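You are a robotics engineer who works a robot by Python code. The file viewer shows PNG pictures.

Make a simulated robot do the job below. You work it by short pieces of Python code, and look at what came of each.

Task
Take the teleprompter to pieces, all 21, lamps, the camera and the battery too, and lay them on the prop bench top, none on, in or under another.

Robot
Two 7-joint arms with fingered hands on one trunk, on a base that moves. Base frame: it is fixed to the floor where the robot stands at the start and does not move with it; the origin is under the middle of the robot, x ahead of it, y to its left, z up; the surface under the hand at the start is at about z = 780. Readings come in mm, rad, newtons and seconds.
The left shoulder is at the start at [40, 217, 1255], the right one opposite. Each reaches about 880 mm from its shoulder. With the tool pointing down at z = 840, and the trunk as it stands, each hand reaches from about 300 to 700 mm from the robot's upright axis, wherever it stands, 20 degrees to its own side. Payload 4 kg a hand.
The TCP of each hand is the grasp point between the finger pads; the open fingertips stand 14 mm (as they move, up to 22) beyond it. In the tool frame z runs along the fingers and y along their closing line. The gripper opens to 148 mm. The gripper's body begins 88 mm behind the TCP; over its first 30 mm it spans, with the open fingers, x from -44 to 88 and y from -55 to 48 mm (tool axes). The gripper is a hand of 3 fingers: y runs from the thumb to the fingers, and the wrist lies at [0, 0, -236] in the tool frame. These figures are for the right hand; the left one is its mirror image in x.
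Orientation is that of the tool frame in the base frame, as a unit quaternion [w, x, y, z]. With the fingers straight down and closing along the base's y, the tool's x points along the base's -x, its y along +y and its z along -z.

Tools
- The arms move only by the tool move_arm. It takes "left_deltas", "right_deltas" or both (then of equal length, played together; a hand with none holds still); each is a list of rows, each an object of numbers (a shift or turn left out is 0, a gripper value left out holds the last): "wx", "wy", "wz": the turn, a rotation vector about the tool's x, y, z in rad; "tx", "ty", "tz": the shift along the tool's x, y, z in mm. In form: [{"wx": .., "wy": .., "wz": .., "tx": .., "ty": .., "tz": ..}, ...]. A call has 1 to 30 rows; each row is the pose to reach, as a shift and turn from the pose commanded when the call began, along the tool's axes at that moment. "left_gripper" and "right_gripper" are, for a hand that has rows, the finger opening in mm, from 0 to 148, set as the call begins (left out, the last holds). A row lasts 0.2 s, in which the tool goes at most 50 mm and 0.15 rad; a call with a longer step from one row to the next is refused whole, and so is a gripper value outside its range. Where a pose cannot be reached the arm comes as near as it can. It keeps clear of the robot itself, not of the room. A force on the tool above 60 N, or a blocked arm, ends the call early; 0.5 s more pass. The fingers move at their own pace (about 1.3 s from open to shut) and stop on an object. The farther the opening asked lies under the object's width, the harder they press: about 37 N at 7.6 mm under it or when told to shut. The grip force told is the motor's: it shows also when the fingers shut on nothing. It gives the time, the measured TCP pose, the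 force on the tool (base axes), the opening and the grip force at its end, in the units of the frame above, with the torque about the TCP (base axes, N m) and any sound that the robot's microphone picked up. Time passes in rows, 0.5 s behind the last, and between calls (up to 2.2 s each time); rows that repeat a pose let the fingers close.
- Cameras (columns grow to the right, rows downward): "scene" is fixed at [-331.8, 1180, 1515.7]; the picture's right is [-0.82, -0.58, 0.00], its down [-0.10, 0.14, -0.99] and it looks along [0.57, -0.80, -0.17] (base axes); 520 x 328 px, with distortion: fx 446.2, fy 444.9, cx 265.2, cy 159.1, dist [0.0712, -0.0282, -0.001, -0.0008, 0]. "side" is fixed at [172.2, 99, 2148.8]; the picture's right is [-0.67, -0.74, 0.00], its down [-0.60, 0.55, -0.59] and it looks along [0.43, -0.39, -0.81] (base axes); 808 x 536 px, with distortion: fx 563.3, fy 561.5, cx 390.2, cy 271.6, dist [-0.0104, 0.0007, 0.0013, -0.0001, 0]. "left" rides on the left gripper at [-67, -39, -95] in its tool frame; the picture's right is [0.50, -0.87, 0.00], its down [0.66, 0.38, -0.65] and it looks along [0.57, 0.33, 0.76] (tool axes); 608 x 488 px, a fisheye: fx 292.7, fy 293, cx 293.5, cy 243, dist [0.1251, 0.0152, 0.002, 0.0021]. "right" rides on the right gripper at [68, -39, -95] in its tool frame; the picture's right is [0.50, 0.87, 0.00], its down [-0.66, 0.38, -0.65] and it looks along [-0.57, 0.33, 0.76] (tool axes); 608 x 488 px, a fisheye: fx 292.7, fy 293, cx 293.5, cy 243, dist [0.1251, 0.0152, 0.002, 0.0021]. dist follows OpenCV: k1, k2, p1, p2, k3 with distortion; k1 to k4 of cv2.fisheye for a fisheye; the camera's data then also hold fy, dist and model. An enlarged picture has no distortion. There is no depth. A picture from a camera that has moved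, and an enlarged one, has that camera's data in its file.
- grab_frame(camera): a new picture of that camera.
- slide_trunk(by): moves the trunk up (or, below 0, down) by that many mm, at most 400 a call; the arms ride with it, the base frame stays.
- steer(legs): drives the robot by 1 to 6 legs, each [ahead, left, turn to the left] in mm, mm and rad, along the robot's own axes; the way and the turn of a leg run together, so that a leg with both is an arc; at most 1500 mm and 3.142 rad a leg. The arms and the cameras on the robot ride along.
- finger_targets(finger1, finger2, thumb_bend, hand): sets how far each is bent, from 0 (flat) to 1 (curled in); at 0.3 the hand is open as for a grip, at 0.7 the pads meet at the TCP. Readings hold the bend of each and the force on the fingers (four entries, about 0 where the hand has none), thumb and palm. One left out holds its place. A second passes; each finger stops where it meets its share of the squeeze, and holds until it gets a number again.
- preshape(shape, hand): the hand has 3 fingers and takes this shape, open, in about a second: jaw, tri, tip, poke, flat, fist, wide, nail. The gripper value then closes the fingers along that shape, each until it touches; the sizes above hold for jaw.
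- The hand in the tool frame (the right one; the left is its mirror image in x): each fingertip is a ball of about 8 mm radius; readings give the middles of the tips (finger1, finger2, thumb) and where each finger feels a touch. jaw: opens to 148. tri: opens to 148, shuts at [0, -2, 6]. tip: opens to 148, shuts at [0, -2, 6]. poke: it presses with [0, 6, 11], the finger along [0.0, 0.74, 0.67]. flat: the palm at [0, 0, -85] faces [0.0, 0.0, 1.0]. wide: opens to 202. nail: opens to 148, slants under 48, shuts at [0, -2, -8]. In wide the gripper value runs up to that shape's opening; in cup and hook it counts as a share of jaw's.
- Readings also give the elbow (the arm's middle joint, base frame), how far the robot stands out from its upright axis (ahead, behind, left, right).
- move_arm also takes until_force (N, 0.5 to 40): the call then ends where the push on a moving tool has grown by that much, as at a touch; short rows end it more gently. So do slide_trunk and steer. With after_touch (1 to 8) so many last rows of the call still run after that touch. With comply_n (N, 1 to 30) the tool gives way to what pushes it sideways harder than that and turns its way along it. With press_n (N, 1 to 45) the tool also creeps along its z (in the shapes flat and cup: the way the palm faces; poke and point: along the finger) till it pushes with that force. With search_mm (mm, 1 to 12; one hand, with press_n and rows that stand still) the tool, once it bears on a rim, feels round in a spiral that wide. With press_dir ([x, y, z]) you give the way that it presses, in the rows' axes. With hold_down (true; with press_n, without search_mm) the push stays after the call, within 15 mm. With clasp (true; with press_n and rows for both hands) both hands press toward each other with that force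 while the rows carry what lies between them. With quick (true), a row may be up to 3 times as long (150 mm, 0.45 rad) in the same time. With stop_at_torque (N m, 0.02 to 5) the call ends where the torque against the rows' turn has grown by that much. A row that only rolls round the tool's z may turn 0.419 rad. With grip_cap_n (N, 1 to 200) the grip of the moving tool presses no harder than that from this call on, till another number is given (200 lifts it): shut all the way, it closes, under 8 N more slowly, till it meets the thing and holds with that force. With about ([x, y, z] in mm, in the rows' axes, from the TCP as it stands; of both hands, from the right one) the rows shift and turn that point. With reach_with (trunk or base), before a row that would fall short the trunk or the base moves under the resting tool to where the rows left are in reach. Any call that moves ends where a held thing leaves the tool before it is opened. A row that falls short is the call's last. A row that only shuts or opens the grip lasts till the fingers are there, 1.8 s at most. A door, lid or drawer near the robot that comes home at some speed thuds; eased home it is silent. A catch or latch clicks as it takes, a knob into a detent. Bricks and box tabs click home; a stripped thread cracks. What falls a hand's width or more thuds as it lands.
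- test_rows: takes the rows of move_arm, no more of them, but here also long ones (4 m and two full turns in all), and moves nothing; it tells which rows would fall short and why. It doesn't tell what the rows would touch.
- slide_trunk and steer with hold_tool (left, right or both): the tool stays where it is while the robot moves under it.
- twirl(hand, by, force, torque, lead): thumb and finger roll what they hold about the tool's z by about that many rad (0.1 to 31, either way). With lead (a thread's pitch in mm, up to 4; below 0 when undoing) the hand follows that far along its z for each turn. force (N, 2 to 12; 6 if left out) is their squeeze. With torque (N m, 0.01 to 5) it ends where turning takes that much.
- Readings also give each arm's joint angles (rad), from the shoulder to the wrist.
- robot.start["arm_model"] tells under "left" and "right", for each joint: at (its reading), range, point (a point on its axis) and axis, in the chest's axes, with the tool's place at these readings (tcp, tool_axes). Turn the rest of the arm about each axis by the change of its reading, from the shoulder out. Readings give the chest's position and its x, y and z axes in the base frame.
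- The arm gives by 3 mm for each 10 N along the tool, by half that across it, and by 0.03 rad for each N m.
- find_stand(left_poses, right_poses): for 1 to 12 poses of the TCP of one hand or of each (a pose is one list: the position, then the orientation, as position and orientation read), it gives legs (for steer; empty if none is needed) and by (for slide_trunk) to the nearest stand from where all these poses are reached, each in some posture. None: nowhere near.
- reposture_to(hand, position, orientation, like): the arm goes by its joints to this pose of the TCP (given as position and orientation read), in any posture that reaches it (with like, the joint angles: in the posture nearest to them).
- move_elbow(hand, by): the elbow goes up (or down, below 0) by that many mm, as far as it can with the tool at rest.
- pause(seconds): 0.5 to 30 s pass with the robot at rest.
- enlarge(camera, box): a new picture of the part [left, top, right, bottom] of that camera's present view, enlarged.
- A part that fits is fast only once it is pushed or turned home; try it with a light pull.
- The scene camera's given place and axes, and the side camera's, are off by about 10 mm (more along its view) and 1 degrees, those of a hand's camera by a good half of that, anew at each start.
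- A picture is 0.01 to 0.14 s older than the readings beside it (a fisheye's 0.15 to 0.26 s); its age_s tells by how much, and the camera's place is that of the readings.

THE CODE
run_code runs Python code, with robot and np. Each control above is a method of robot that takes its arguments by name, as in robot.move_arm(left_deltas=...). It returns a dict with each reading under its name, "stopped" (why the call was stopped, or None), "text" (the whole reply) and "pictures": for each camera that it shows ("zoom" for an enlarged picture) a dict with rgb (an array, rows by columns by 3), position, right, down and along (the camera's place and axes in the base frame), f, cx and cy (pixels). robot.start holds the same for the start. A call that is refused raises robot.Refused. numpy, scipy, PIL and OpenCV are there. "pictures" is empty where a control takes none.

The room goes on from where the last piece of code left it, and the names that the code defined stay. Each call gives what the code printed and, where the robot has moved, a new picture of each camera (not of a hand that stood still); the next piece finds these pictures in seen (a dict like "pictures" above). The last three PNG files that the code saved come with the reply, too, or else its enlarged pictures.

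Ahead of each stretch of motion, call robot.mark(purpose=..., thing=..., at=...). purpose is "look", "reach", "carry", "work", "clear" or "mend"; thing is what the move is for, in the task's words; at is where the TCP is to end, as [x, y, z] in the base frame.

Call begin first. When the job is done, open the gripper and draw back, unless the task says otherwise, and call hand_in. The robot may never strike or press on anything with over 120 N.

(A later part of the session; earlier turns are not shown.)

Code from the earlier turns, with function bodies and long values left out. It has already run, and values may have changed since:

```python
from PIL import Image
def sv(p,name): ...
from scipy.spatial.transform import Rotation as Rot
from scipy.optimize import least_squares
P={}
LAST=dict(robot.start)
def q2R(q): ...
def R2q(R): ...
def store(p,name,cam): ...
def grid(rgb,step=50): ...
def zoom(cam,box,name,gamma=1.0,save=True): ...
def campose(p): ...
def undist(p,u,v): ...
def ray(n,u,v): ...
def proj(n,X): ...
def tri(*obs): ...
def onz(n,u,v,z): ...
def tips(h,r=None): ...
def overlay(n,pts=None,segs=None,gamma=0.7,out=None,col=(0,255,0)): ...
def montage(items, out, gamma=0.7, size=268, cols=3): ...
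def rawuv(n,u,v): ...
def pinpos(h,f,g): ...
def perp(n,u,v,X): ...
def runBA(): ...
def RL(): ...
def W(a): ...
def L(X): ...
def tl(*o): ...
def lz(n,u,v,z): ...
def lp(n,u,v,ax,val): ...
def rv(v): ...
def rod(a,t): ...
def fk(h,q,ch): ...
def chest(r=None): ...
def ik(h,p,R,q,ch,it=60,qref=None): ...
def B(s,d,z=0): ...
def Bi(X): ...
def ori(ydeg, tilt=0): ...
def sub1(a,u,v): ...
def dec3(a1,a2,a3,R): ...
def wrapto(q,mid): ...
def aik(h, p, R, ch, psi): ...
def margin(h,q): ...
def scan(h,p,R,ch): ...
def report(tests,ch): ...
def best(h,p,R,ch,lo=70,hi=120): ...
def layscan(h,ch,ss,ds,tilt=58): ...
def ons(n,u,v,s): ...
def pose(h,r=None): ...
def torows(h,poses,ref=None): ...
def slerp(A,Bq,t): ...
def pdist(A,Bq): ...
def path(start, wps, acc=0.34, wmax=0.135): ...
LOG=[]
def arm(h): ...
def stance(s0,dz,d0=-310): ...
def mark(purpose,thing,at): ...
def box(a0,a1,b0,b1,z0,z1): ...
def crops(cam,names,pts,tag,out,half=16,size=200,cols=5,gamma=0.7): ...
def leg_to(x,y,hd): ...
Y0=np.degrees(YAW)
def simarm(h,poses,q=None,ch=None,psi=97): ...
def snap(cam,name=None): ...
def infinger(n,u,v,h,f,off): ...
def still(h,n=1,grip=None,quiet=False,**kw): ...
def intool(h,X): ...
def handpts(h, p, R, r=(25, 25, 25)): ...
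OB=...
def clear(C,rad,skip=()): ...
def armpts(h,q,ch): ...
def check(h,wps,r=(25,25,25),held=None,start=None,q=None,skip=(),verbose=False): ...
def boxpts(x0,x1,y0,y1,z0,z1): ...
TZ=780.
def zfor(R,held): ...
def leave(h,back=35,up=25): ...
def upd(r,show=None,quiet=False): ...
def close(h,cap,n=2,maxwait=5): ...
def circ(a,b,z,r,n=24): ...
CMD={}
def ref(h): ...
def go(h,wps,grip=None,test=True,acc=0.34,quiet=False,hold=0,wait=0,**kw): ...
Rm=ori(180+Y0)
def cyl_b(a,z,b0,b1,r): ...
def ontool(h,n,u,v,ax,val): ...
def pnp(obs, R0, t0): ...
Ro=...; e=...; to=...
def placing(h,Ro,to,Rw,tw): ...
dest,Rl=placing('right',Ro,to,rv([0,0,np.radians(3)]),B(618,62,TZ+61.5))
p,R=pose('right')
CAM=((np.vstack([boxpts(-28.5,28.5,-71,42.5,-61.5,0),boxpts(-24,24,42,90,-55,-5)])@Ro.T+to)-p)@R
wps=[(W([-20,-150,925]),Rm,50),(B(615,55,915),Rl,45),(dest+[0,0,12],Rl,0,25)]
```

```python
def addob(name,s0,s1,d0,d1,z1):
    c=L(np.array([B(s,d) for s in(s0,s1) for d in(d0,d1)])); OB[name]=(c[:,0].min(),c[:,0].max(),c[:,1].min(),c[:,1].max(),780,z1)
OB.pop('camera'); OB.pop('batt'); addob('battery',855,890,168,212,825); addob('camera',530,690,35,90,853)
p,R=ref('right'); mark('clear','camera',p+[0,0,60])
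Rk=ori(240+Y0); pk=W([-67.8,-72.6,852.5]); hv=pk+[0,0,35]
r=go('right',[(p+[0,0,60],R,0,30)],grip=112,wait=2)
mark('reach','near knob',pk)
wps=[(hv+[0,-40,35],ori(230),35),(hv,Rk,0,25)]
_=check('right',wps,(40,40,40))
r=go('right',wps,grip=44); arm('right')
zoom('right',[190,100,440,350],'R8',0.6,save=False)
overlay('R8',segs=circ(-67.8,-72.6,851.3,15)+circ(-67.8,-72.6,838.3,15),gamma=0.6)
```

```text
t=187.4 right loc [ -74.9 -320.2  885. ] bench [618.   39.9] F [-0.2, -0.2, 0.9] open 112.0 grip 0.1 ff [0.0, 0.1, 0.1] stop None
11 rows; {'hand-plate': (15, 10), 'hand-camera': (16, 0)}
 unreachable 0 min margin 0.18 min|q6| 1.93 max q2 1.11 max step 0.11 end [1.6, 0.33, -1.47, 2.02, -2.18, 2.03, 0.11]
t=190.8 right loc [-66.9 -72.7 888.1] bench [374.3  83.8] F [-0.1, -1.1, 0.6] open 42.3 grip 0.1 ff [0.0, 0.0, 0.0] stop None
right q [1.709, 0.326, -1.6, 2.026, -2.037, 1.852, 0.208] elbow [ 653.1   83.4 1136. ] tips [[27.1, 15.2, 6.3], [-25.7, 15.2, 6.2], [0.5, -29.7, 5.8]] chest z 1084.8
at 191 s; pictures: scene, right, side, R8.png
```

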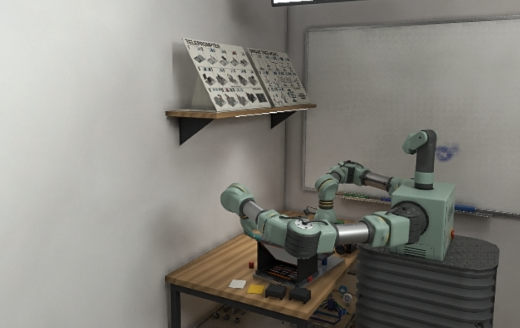

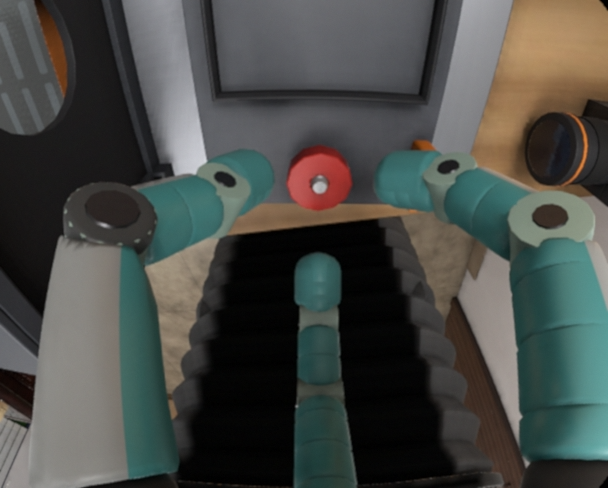

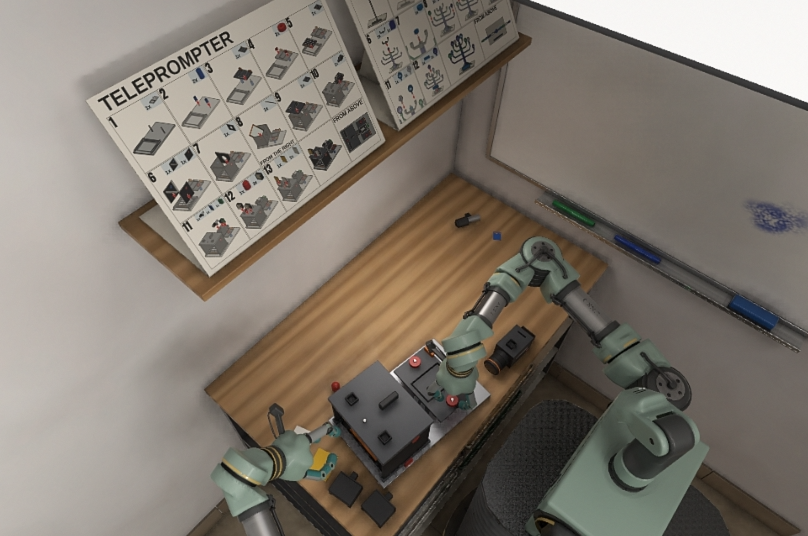

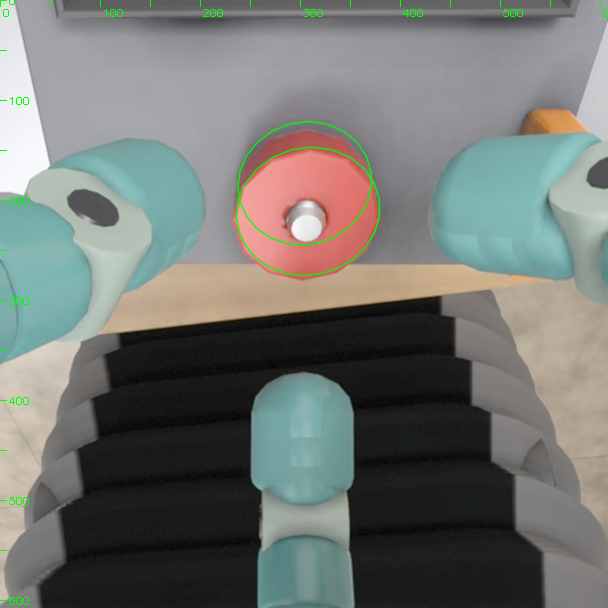

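```python
pk=W([-68,-72.4,852])
r=go('right',[(pk+[0,0,9],Rk,3,12),(pk,Rk,0,4)],until_force=3.5)
r=close('right',16)
zoom('right',[230,130,410,310],'R8',0.6)
mark('carry','near knob',B(935,45,796))
p,R=ref('right'); zg=pose('right')[0][2]
r=go('right',[(p+[0,0,32],Rk,0,10)],until_force=10); print(LAST['right_fingertips'],LAST['right_torque'])
zoom('right',[230,130,410,310],'R8b',0.6)
```

```text
t=193.0 right loc [-66.9 -71.5 856.4] bench [373.1  84. ] F [0.3, 0.0, 0.4] open 43.7 grip 0.1 ff [0.4, 0.0, 0.3] stop stopped in row 5 (right hand): the force on the tool changed by as much as was asked; the commanded pose now l
  extra {'right_touch': [[25.9, 12.6, 15.2], None, None]}
t=193.9 right loc [-67.4 -71.2 856.8] bench [372.8  83.5] F [0.15, 0.24, 1.14] open 25.1 grip 2.9 ff [0.7, 0.9, 1.1] stop None
  extra {'right_touch': [[12.8, 7.0, 6.1], [-11.9, 7.4, 5.7], [2.1, -13.9, 5.9]]}
t=194.4 right loc [-69.  -71.3 855.8] bench [372.6  81.9] F [-0.2, 0.5, 1.37] open 24.0 grip 10.4 ff [11.8, 2.4, 12.7] stop None
  extra {'right_touch': [[13.9, 6.7, 5.8], [-12.0, 6.6, 6.3], [0.5, -13.5, 6.5]]}
t=194.9 right loc [-68.9 -71.4 855.8] bench [372.7  82. ] F [-1.18, 0.9, 0.41] open 24.6 grip 12.8 ff [9.5, 2.5, 10.1] stop None
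  extra {'right_touch': [[12.6, 7.1, 5.0], [-11.9, 6.8, 5.4], [1.3, -15.6, 5.8]]}
  tips [[16.7, 9.9, 5.3], [-17.9, 10.1, 5.5], [0.2, -19.5, 6.2]]
t=196.0 right loc [-67.6 -72.6 856.5] bench [374.   83.2] F [-0.2, 1.6, -0.5] open 24.0 grip 16.5 ff [13.6, 13.0, 14.3] stop stopped in row 2 (right hand): the force on the tool changed by as much as was asked; the commanded pose now l
  extra {'right_touch': [[12.9, 7.0, 4.6], [-11.8, 6.9, 5.1], [1.3, -14.1, 6.0]]}
[[16.7, 9.9, 5.3], [-17.8, 8.8, 4.9], [-0.7, -19.2, 5.7]] [-0.02, -0.03, 0.03]
at 196 s; pictures: scene, right, side, R8.png, R8b.png
```

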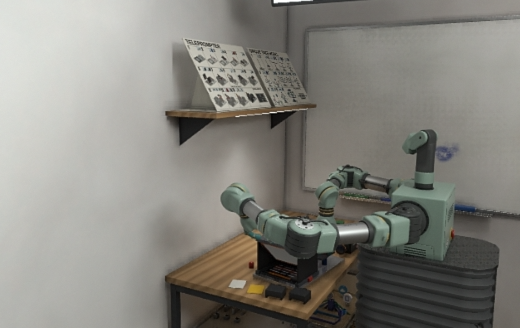

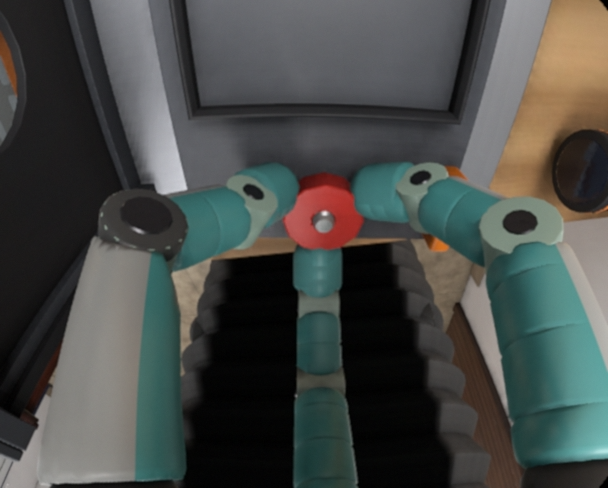

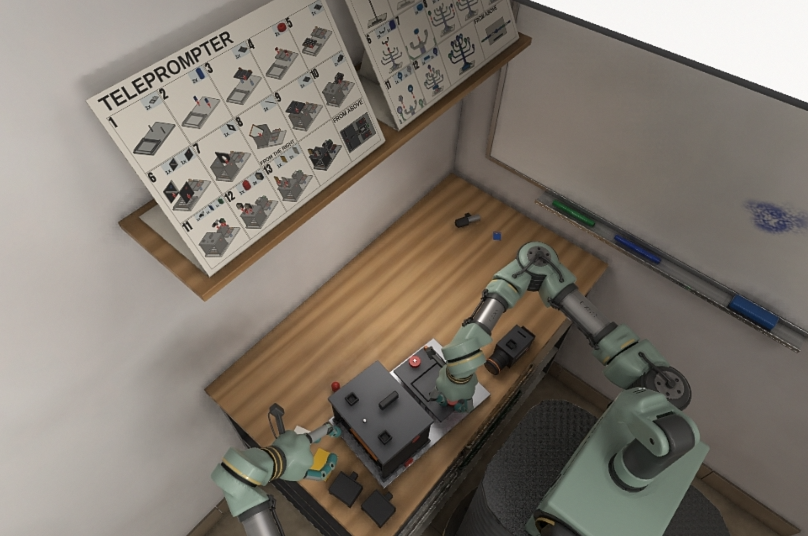

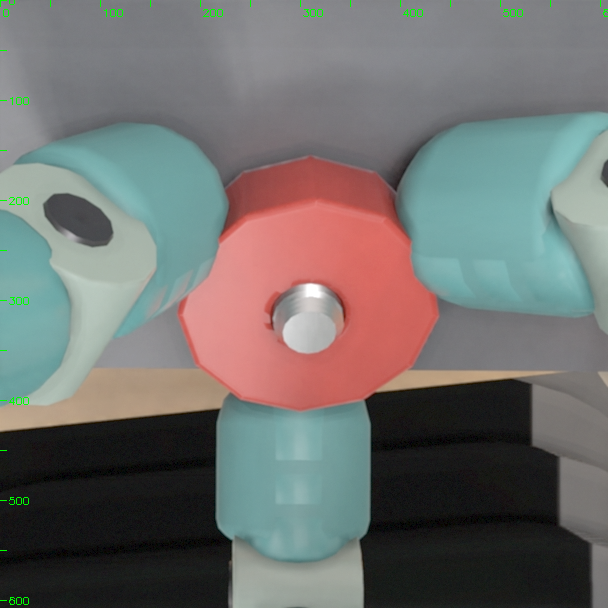

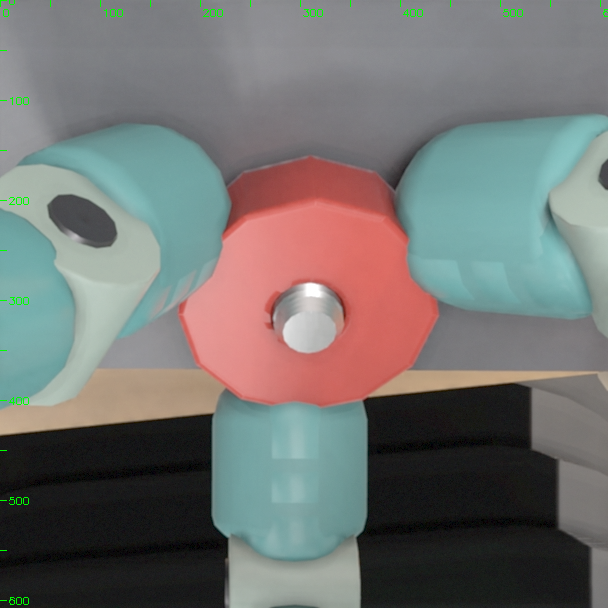

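```python
zoom('right',[300,195,348,243],'R8',0.8)
zoom('side',[272,30,312,75],'sh4',1)
zoom('side',[140,118,176,150],'sh1',1)
print(LOG[-1]['text'][:300])
```

```text
time_s: 196.0
left_position: [542.3, -63.8, 997.6]
left_orientation: [-0.003, 0.015, 0.923, -0.384]
left_force: [-0.4, 0.9, 0.0]
left_torque: [0.0, -0.02, 0.0]
left_opening: 42.5
left_gripper_force: 0.0
left_shape: jaw
left_bend: [0.59, 0.58, 0.59]
left_finger forces: [0.0, 0.1, 0.0, 0.0, 0.0, 0.0]
at 196 s; pictures: R8.png, sh4.png, sh1.png
```

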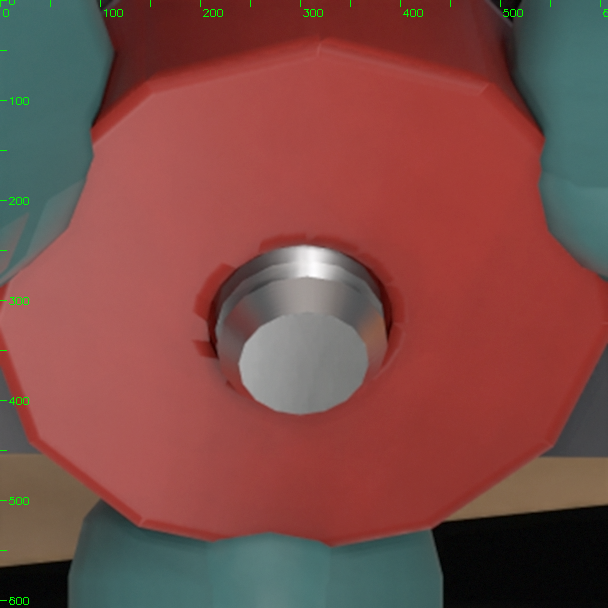

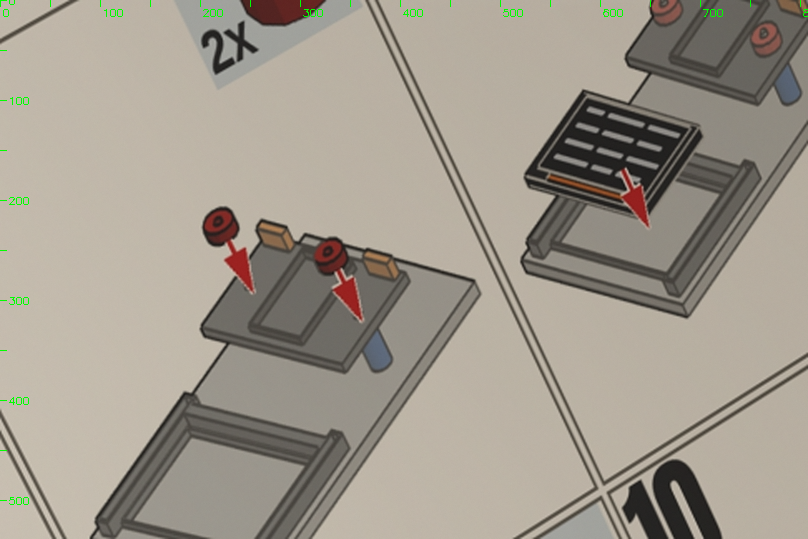

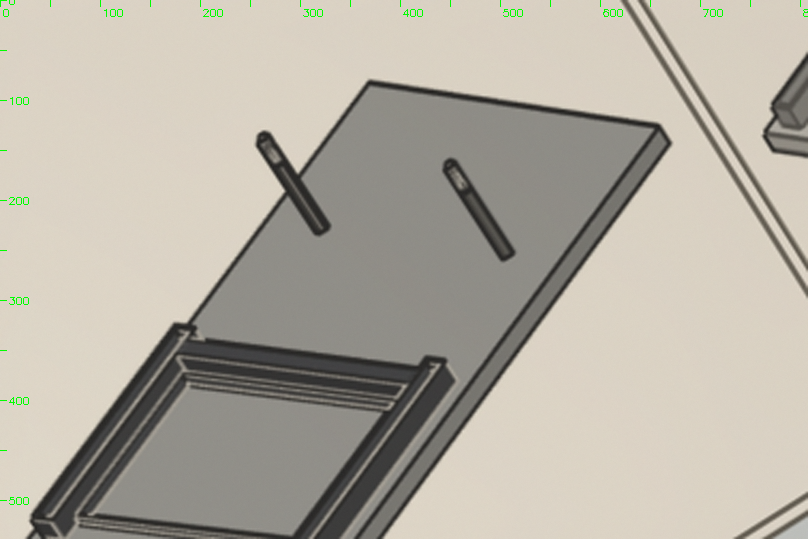

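```python
def spin(h,ang,lead=0,step=0.35,**kw):
    n=int(np.ceil(abs(ang)/step))+1; u=np.r_[0.4,np.ones(n-2),0.6].cumsum(); u/=u[-1]
    rows=[dict(wz=float(ang*x),tz=float(lead*ang*x/(2*np.pi))) for x in u]
    p,R=ref(h); r=upd(robot.move_arm(**{h+'_deltas':rows},**kw),show=h)
    end=(p+R@[0,0,lead*ang/(2*np.pi)],R@rv([0,0,ang]))
    CMD[h]=pose(h) if r['stopped'] else slerp(end,pose(h),0.3)
    print('  torque',LAST[h+'_torque'],'q7',LAST[h+'_joint angles'][6],'tips',LAST[h+'_fingertips']); return r
mark('work','near knob',pose('right')[0])
r=spin('right',-2.6,step=0.25,stop_at_torque=0.45)
zoom('right',[230,130,410,310],'R8b',0.6)
```

```text
t=198.9 right loc [-67.5 -72.7 856.4] bench [374.2  83.2] F [5.4, -4.3, -0.2] open 24.5 grip 16.1 ff [13.7, 16.5, 14.8] stop None
  extra {'right_touch': [[12.0, 5.9, 5.6], [-13.4, 6.8, 6.2], [0.8, -13.6, 5.3]]}
  torque [-0.05, -0.08, -0.03] q7 -2.241 tips [[16.1, 10.6, 5.0], [-16.5, 10.8, 6.2], [0.1, -18.9, 4.7]]
at 199 s; pictures: scene, right, side, R8b.png
```

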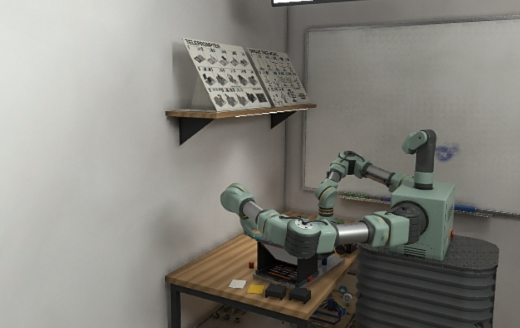

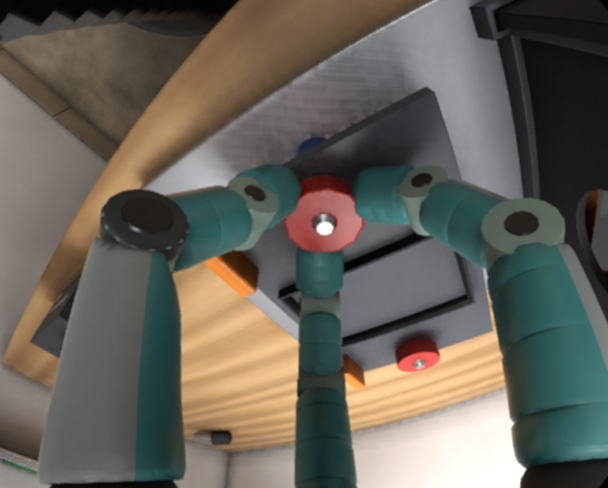

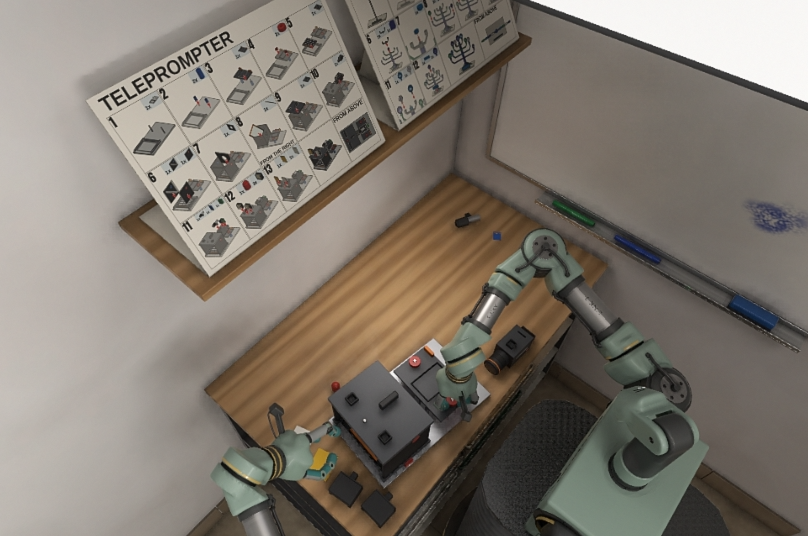

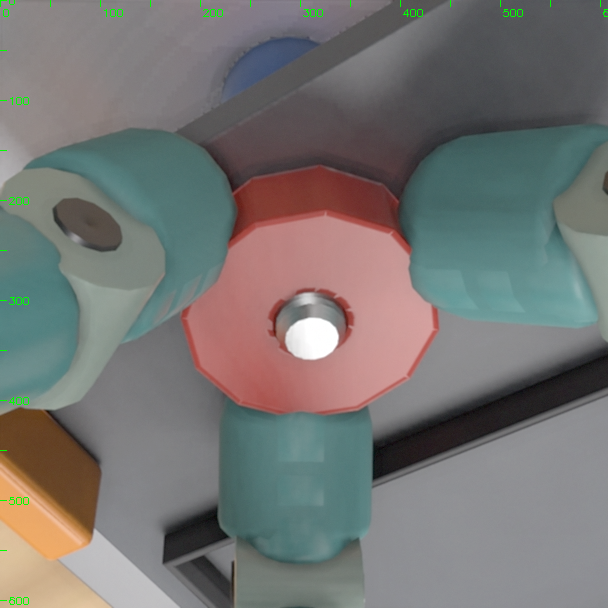

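```python
zoom('right',[300,197,348,245],'R8c',0.8)
```

```text
at 199 s; pictures: R8c.png
```

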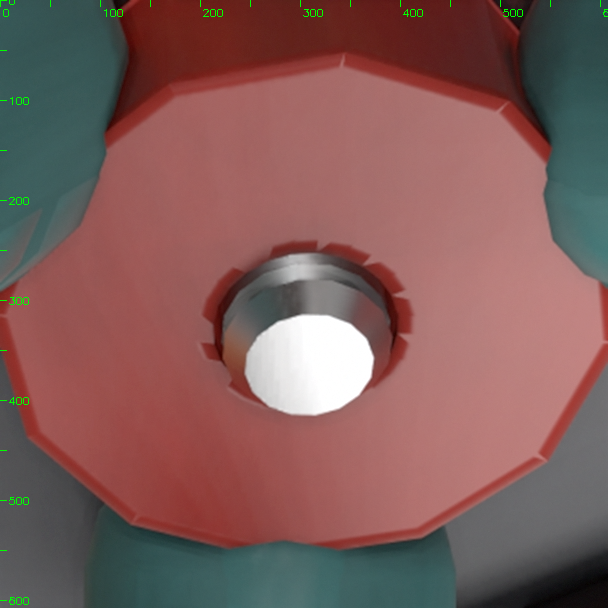

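```python
try:
    r=upd(robot.twirl(hand='right',by=-12,lead=-1.25,force=6),show='right'); CMD['right']=pose('right'); print(r['text'][-600:]); arm('right')
    zoom('right',[230,130,410,310],'R8b',0.6)
    zoom('right',[300,197,348,245],'R8c',0.8)
except robot.Refused as e: print('refused',e)
```

```text
t=257.1 right loc [-68.4 -72.3 859.4] bench [373.6  82.4] F [0.38, 0.04, -0.08] open 34.1 grip 0.0 ff [0.0, 0.0, 0.1] stop None
  extra {'fingers rolled': -12.008, 'strokes': 5}
ght_gripper_force: 0.0
right_shape: jaw
right_bend: [0.61, 0.6, 0.61]
right_finger forces: [0.0, 0.0, 0.0, 0.0, 0.1, 0.0]
right_fingertips: [[21.8, 12.5, 6.2], [-22.3, 13.0, 6.2], [-0.5, -25.2, 5.5]]
right_joint angles: [1.881, 0.288, -1.906, 2.037, -1.82, 1.447, -1.67]
right_elbow: [493.4, -646.1, 1185.2]
trunk travel left (down, up): [-256.0, 250.0]
robot x, y, heading: [77.7, -400.1, 0.12]
stands out: [604.0, 276.0, 581.0, 358.0]
chest position: [80.7, -397.6, 1084.7]
chest axes: [[0.9932, 0.1159, -0.0045], [-0.1159, 0.9933, -0.0015], [0.0043, 0.002, 1.0]]
fingers rolled: -12.008
strokes: 5
right q [1.881, 0.288, -1.906, 2.037, -1.82, 1.447, -1.67] elbow [ 641.2   77.2 1185.2] tips [[21.8, 12.5, 6.2], [-22.3, 13.0, 6.2], [-0.5, -25.2, 5.5]] chest z 1084.7
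at 257 s; pictures: scene, right, side, R8b.png, R8c.png
```

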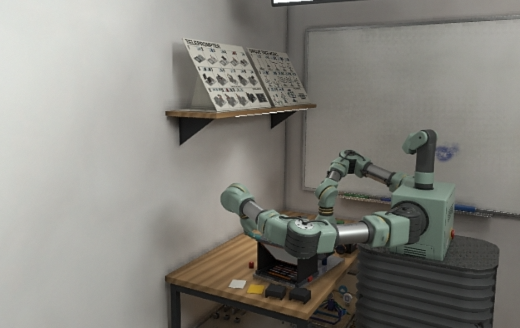

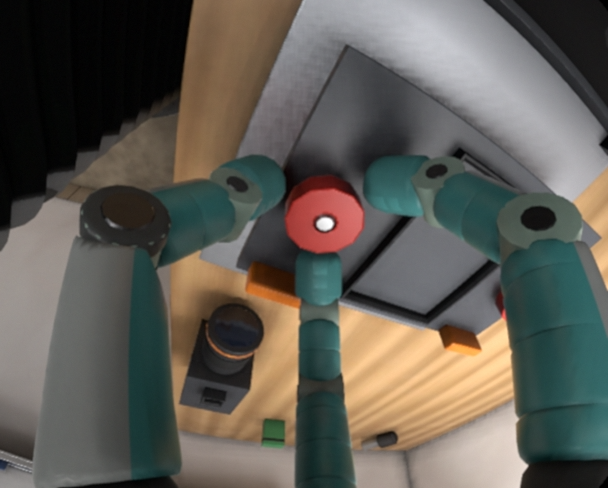

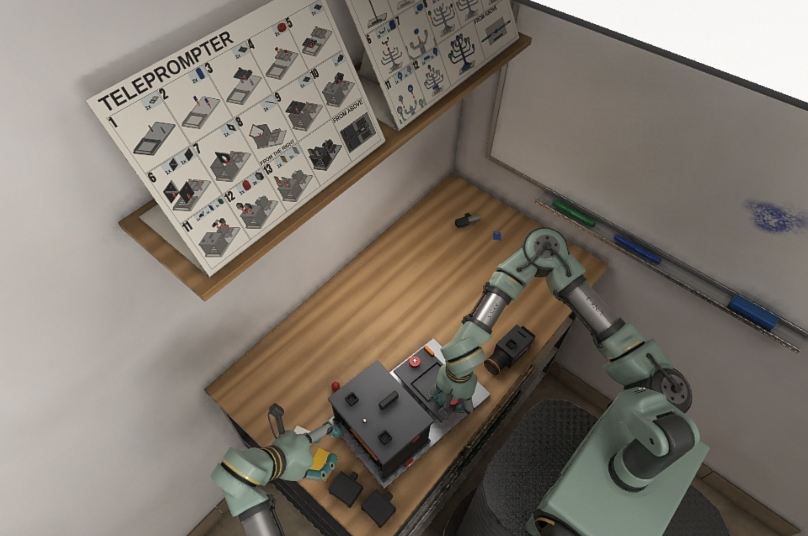

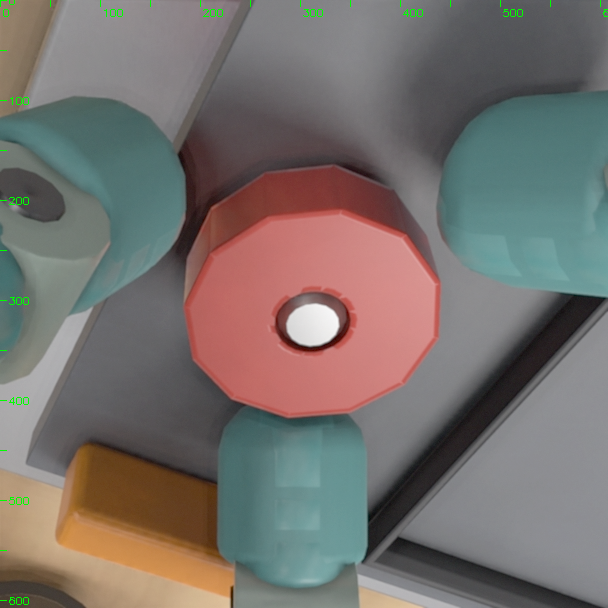

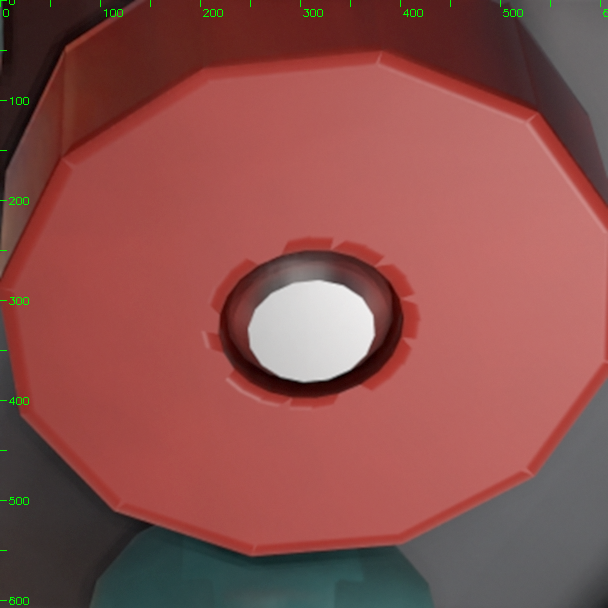

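```python
def rollrows(h,ang,dp,wait=0,hold=0,step=0.40):
    n=int(np.ceil(abs(ang)/step))+1; u=np.r_[0.45,np.ones(n-2),0.6].cumsum(); u/=u[-1]
    p,R=ref(h); t=R.T@np.array(dp,float)
    mk=lambda x: dict(wz=float(ang*x),tx=float(t[0]*x),ty=float(t[1]*x),tz=float(t[2]*x))
    return [mk(0)]*wait+[mk(x) for x in u]+[mk(1)]*hold,(p+np.array(dp,float),R@rv([0,0,ang]))
def roll(h,ang,dp,grip=None,wait=0,hold=0,quiet=False,**kw):
    rows,end=rollrows(h,ang,dp,wait,hold); a={h+'_deltas':rows}
    if grip is not None: a[h+'_gripper']=grip
    r=upd(robot.move_arm(**a,**kw),show=h,quiet=quiet)
    CMD[h]=pose(h) if r['stopped'] else slerp(end,pose(h),0.2); return r
print(pose('right')[1][:,2].round(3).tolist(),LAST['right_joint angles'])
rows,_=rollrows('right',4.4,[0,0,-1.5]); print(robot.test_rows(right_deltas=rows)['text'][:200])
zoom('side',[320,325,500,500],'S1b',save=False)
d=np.abs(P['S1b']['rgb'].astype(int)-P['S1']['rgb'].astype(int)).mean(2); Image.fromarray(np.clip(d*4,0,255).astype(np.uint8)).save('diff.png')
```

```text
[-0.004, 0.004, -1.0] [1.881, 0.288, -1.906, 2.037, -1.82, 1.447, -1.67]
every row is in reach
right fingertips at the last pose, as now bent (base frame): [[445.0, -372.0, 851.0], [488.0, -363.0, 851.0], [474.0, -404.0, 851.0]]
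at 257 s; pictures: scene, side, diff.png
```

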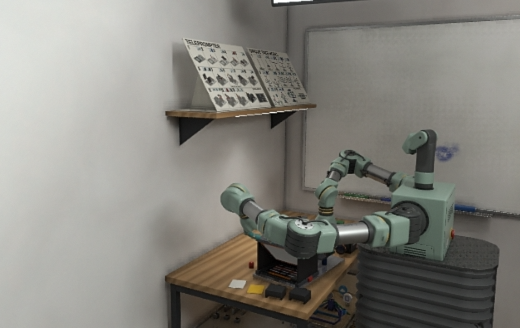

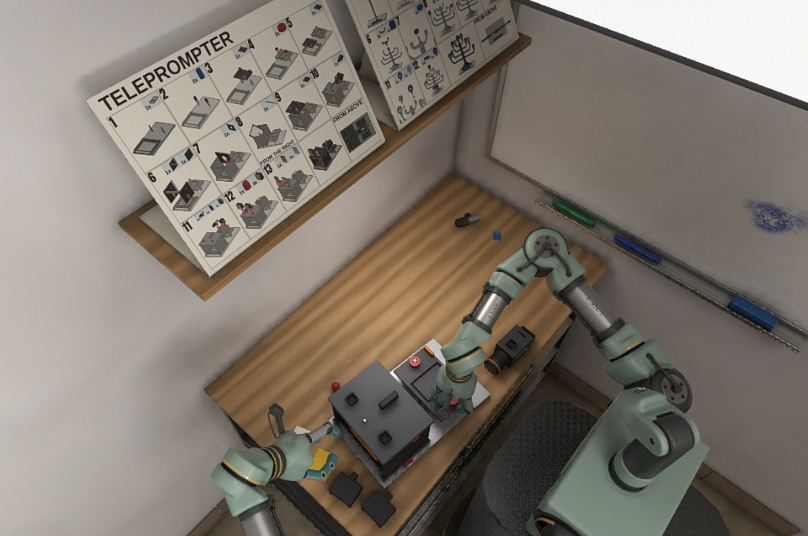

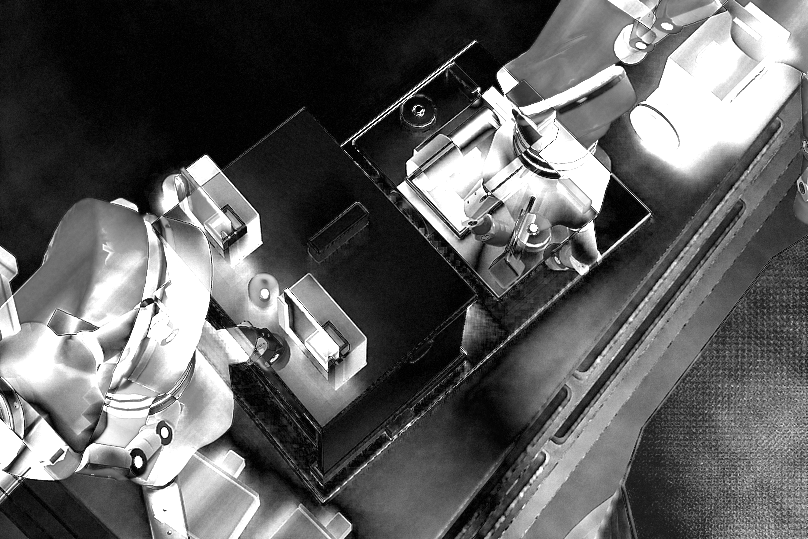

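```python
P['K0']=P['R8c']
r=roll('right',2.75-LAST['right_joint angles'][6],[0,0,-1.5]); arm('right')
zoom('right',[300,197,348,245],'K1',0.8)
```

```text
t=260.2 right loc [-67.5 -73.9 858.2] bench [375.3  83. ] F [0.4, -1.1, 0.5] open 34.1 grip 0.1 ff [0.0, 0.0, 0.0] stop None
right q [1.506, 0.33, -1.463, 2.037, -2.279, 2.058, 2.501] elbow [ 652.6   84.2 1066.2] tips [[21.8, 12.5, 6.2], [-22.3, 13.0, 6.2], [-0.5, -25.2, 5.5]] chest z 1084.8
at 260 s; pictures: scene, right, side, K1.png
```

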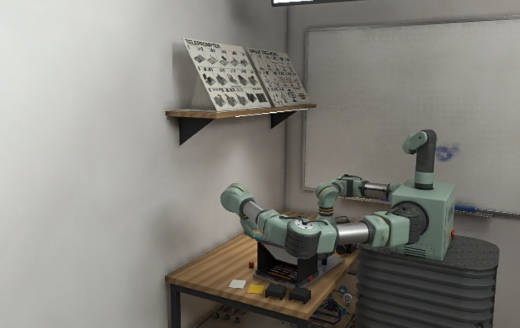

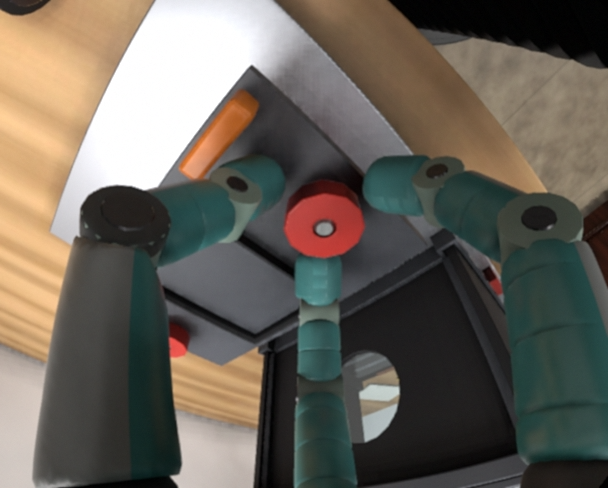

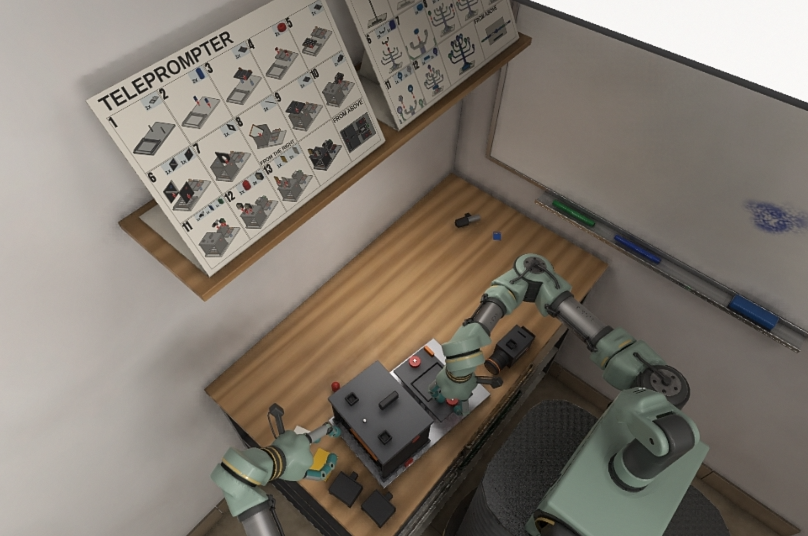

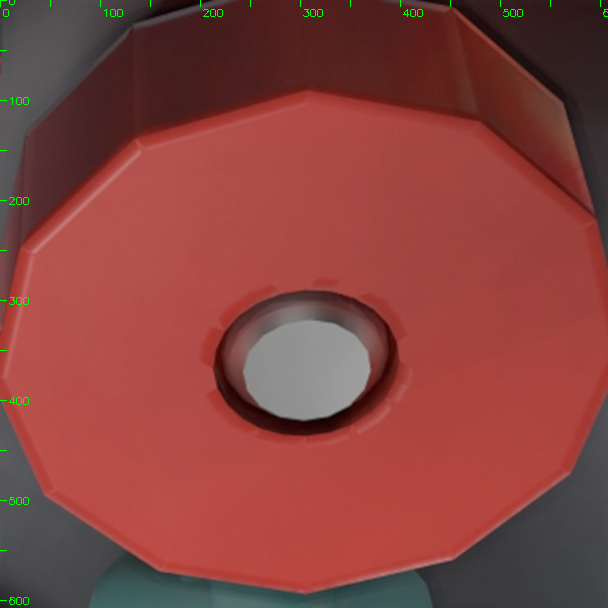

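```python
def stroke(h,first=False,ang=5.6,pitch=1.0,pull=0.8):
    if not first: roll(h,ang,[0,0,-pull],grip=34,wait=1,quiet=True)
    still(h,1,0,quiet=True,grip_cap_n=12)
    for i in range(3):
        if min(LAST[h+'_finger forces'][k] for k in(0,1,4))>4: break
        upd(robot.pause(seconds=0.5),quiet=True)
    z0=LAST[h+'_position'][2]; q0=LAST[h+'_joint angles'][6]
    r=roll(h,-ang,[0,0,pitch*ang/2/np.pi+pull],hold=2,quiet=True,stop_at_torque=0.5)
    f=LAST[h+'_finger forces']
    print(f"t={LAST['time_s']} z {z0}->{LAST[h+'_position'][2]} q7 {q0}->{LAST[h+'_joint angles'][6]} F",r.get(h+'_mean force'),'T',LAST[h+'_torque'][2],'ff',[f[0],f[1],f[4]],r.get('heard'),r['stopped'])
    return r
for i in range(3):
    r=stroke('right',first=(i==0))
    if r['stopped'] or r.get('heard'): break
zoom('right',[284,175,364,255],'K1',0.8)
```

```text
t=265.5 z 856.0->858.1 q7 2.499->-2.843 F [-1.09, -0.99, 0.22] T -0.02 ff [8.8, 11.3, 11.9] None None
t=274.8 z 858.1->861.0 q7 2.513->-2.848 F [-2.27, 0.91, 0.24] T 0.02 ff [10.2, 11.2, 11.2] None None
t=284.6 z 858.6->861.1 q7 2.527->-2.85 F [-0.71, 1.63, 0.09] T 0.01 ff [11.1, 11.3, 9.3] None None
at 285 s; pictures: scene, right, side, K1.png
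```

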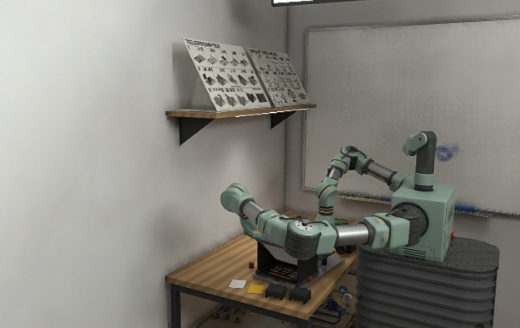

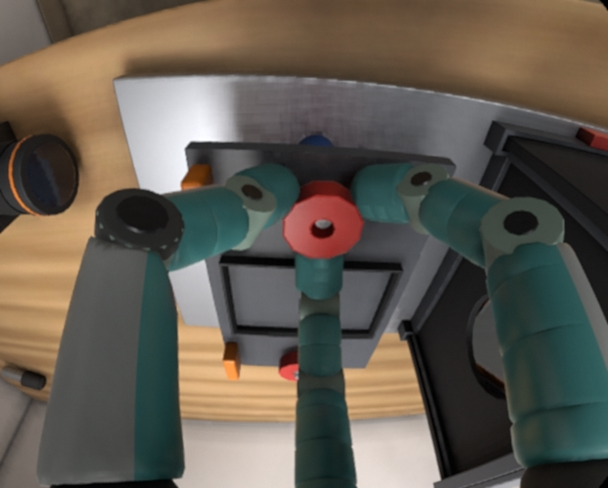

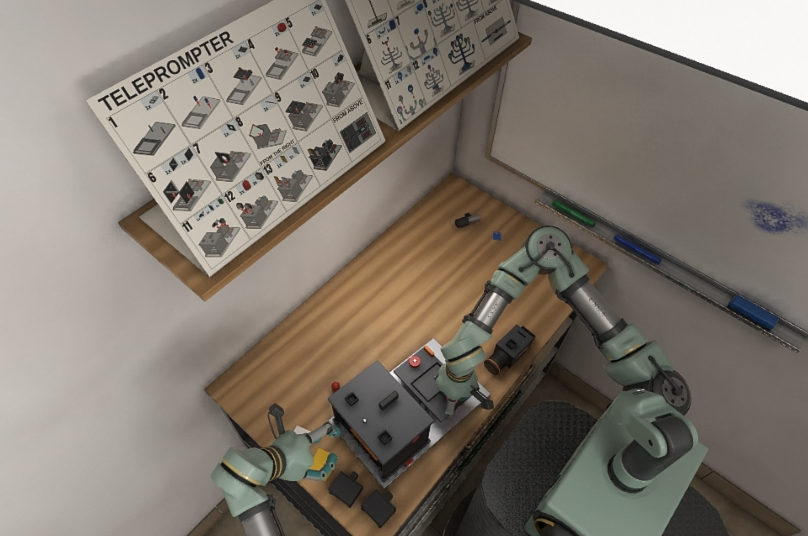

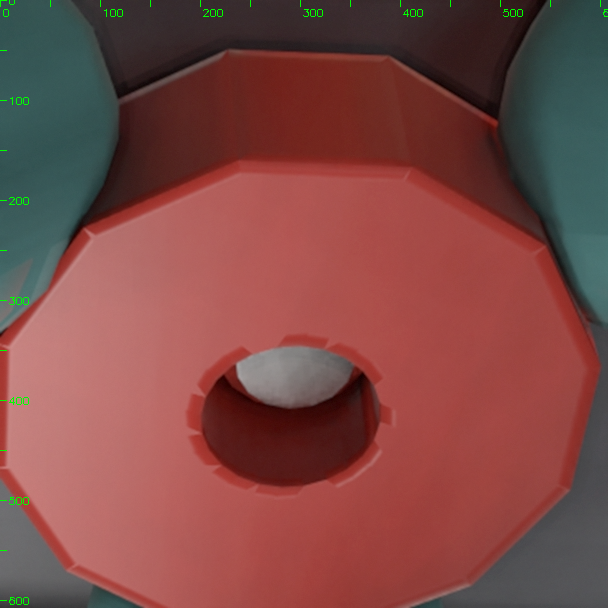

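```python
for i in range(2):
    r=stroke('right',pitch=1.8,pull=1.0)
    if r['stopped'] or r.get('heard') or r['right_mean force'][2]>-0.7: break
zoom('right',[284,175,364,255],'K1',0.8)
zoom('side',[425,375,480,425],'S5b',0.55)
```

```text
t=293.9 z 860.0->862.2 q7 2.536->-2.848 F [-0.26, -0.18, -0.4] T -0.02 ff [10.3, 11.9, 8.5] None None
at 294 s; pictures: scene, side, K1.png, S5b.png
```

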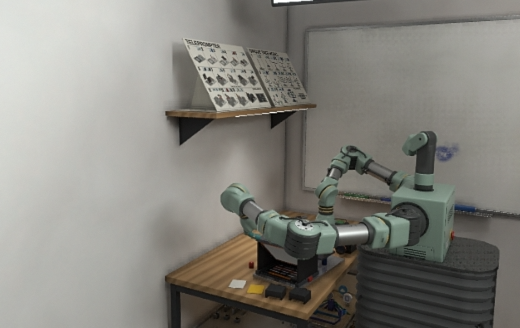

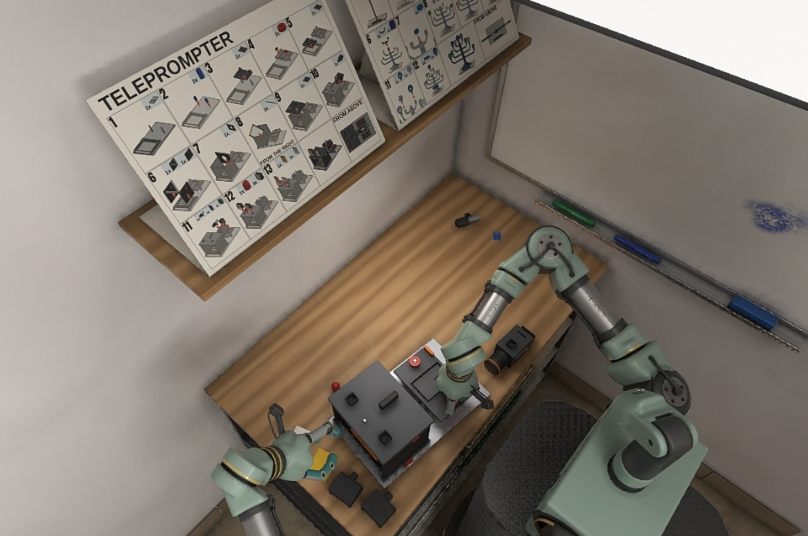

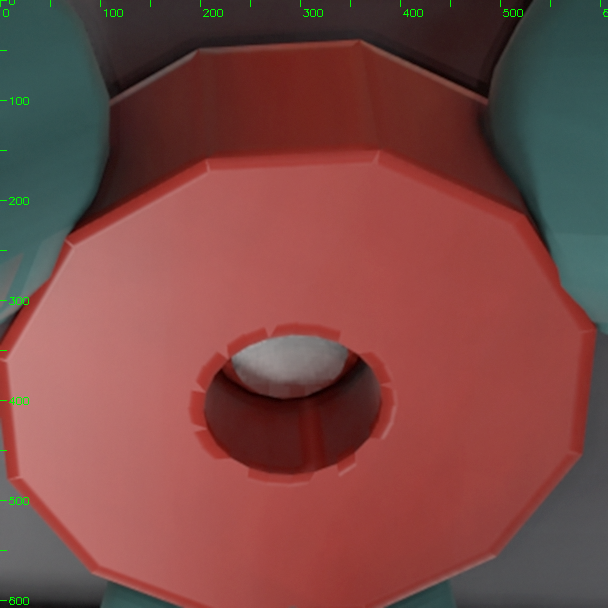

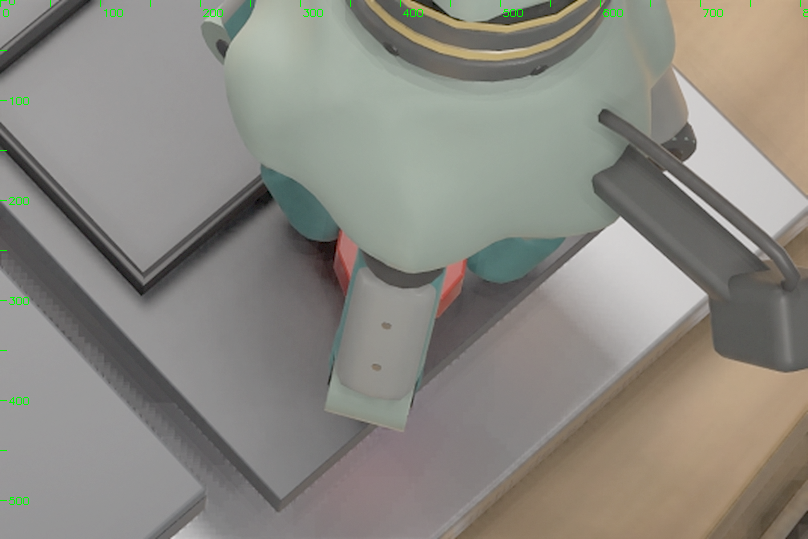

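```python
mark('carry','near knob',B(935,45,796))
p,R=ref('right')
r=go('right',[(p+[0,0,22],R,0,8)],until_force=4); print(LAST['right_fingertips'],LAST['right_torque'])
zoom('right',[230,130,410,310],'R8b',0.6)
```

```text
t=295.3 right loc [-66.9 -72.8 885.6] bench [374.4  83.7] F [0.2, 0.5, 0.4] open 26.2 grip 11.9 ff [10.6, 11.7, 8.0] stop None
  extra {'right_touch': [[11.0, 9.0, 5.4], [-12.4, 8.4, 5.0], [-1.8, -14.4, 4.8]]}
[[16.2, 9.6, 5.1], [-16.8, 10.4, 6.0], [-0.4, -19.5, 5.1]] [0.01, 0.0, -0.02]
at 295 s; pictures: scene, right, side, R8b.png
```

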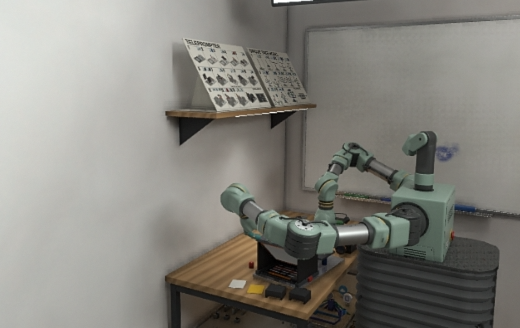

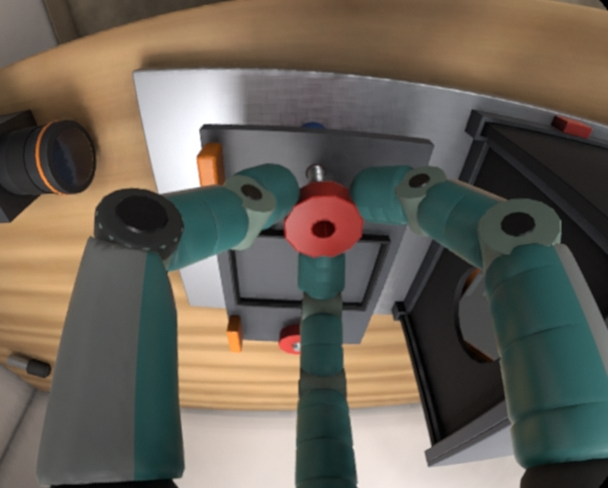

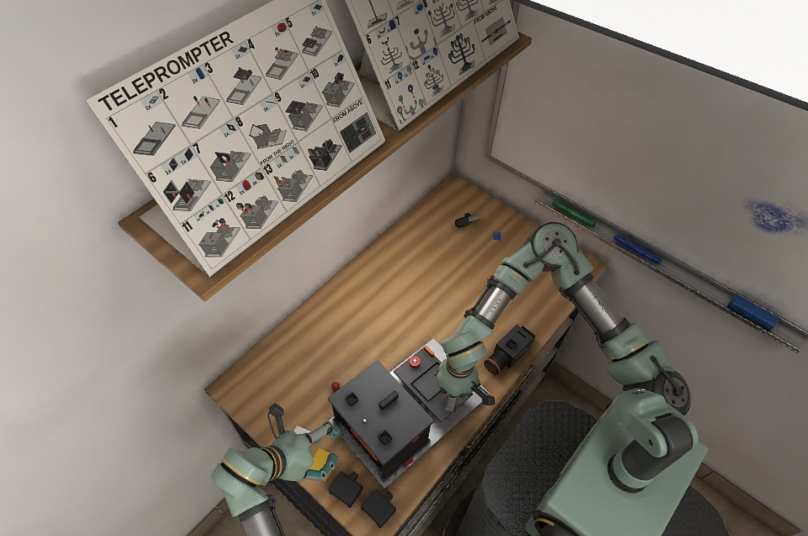

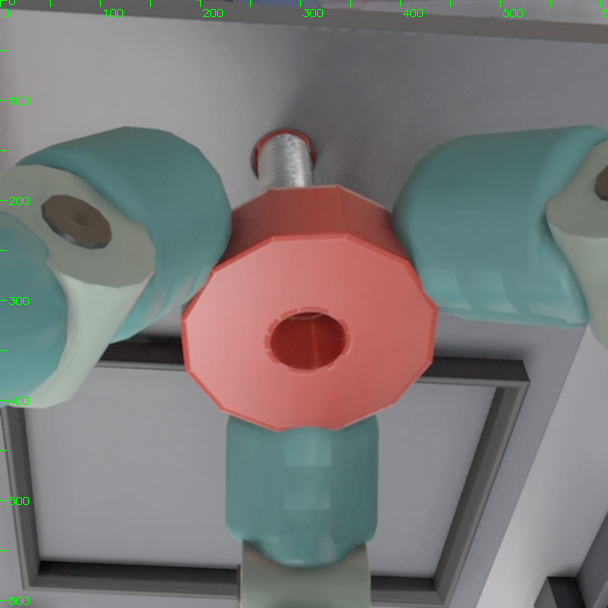

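```python
def heading(R): return np.degrees(np.arctan2(R[1,1],R[0,1]))%360
p,R=ref('right'); h0=heading(R); print(h0)
KN=boxpts(-15,15,-15,15,0,13)
Rl=ori(255); dest=B(930,48,795.5)
wps=[(B(470,95,915),ori(h0-35),50),(B(720,85,905),ori(h0-105),60),(dest+[0,0,70],ori(262),45),(dest+[0,0,10],Rl,0,30)]
_=check('right',wps,(20,20,20),KN)
mark('carry','near knob',dest)
r=go('right',wps); arm('right')
r=go('right',[(dest-[0,0,3],Rl,0,4)],until_force=2.5)
zoom('right',[230,130,410,310],'R8b',0.6)
```

```text
61.94413096360228
25 rows; {'hand-plate': (15, 0), 'hand-table': (10, 24), 'hand-tray': (30, 23), 'held-plate': (17, 0), 'held-table': (12, 24)}
 unreachable 0 min margin 0.06 min|q6| 1.39 max q2 1.54 max step 0.8 end [0.22, 1.47, -0.24, 1.63, -2.28, 1.9, -1.72]
t=301.6 right loc [ -18.9 -626.5  802.7] bench [929.2  50.8] F [0.2, 0.5, -0.8] open 26.3 grip 11.6 ff [10.8, 12.2, 6.8] stop None
  extra {'right_touch': [[10.8, 9.7, 5.7], [-12.4, 10.5, 5.9], [-2.8, -14.0, 4.8]]}
right q [1.963, 1.545, -2.115, 1.656, -2.089, 1.7, -1.607] elbow [ 929.9 -230.6 1084. ] tips [[15.3, 11.1, 5.8], [-17.0, 12.1, 6.4], [-0.4, -19.5, 5.1]] chest z 1083.8
t=303.1 right loc [ -21.  -628.5  795.9] bench [930.8  48.5] F [0.2, 0.4, 0.6] open 26.3 grip 12.1 ff [11.3, 12.4, 6.8] stop stopped in row 4 (right hand): the force on the tool changed by as much as was asked; the commanded pose now l
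  extra {'right_touch': [[10.9, 9.8, 6.0], [-12.4, 10.1, 4.9], [-2.0, -13.8, 5.4]]}
at 303 s; pictures: scene, right, side, R8b.png
```

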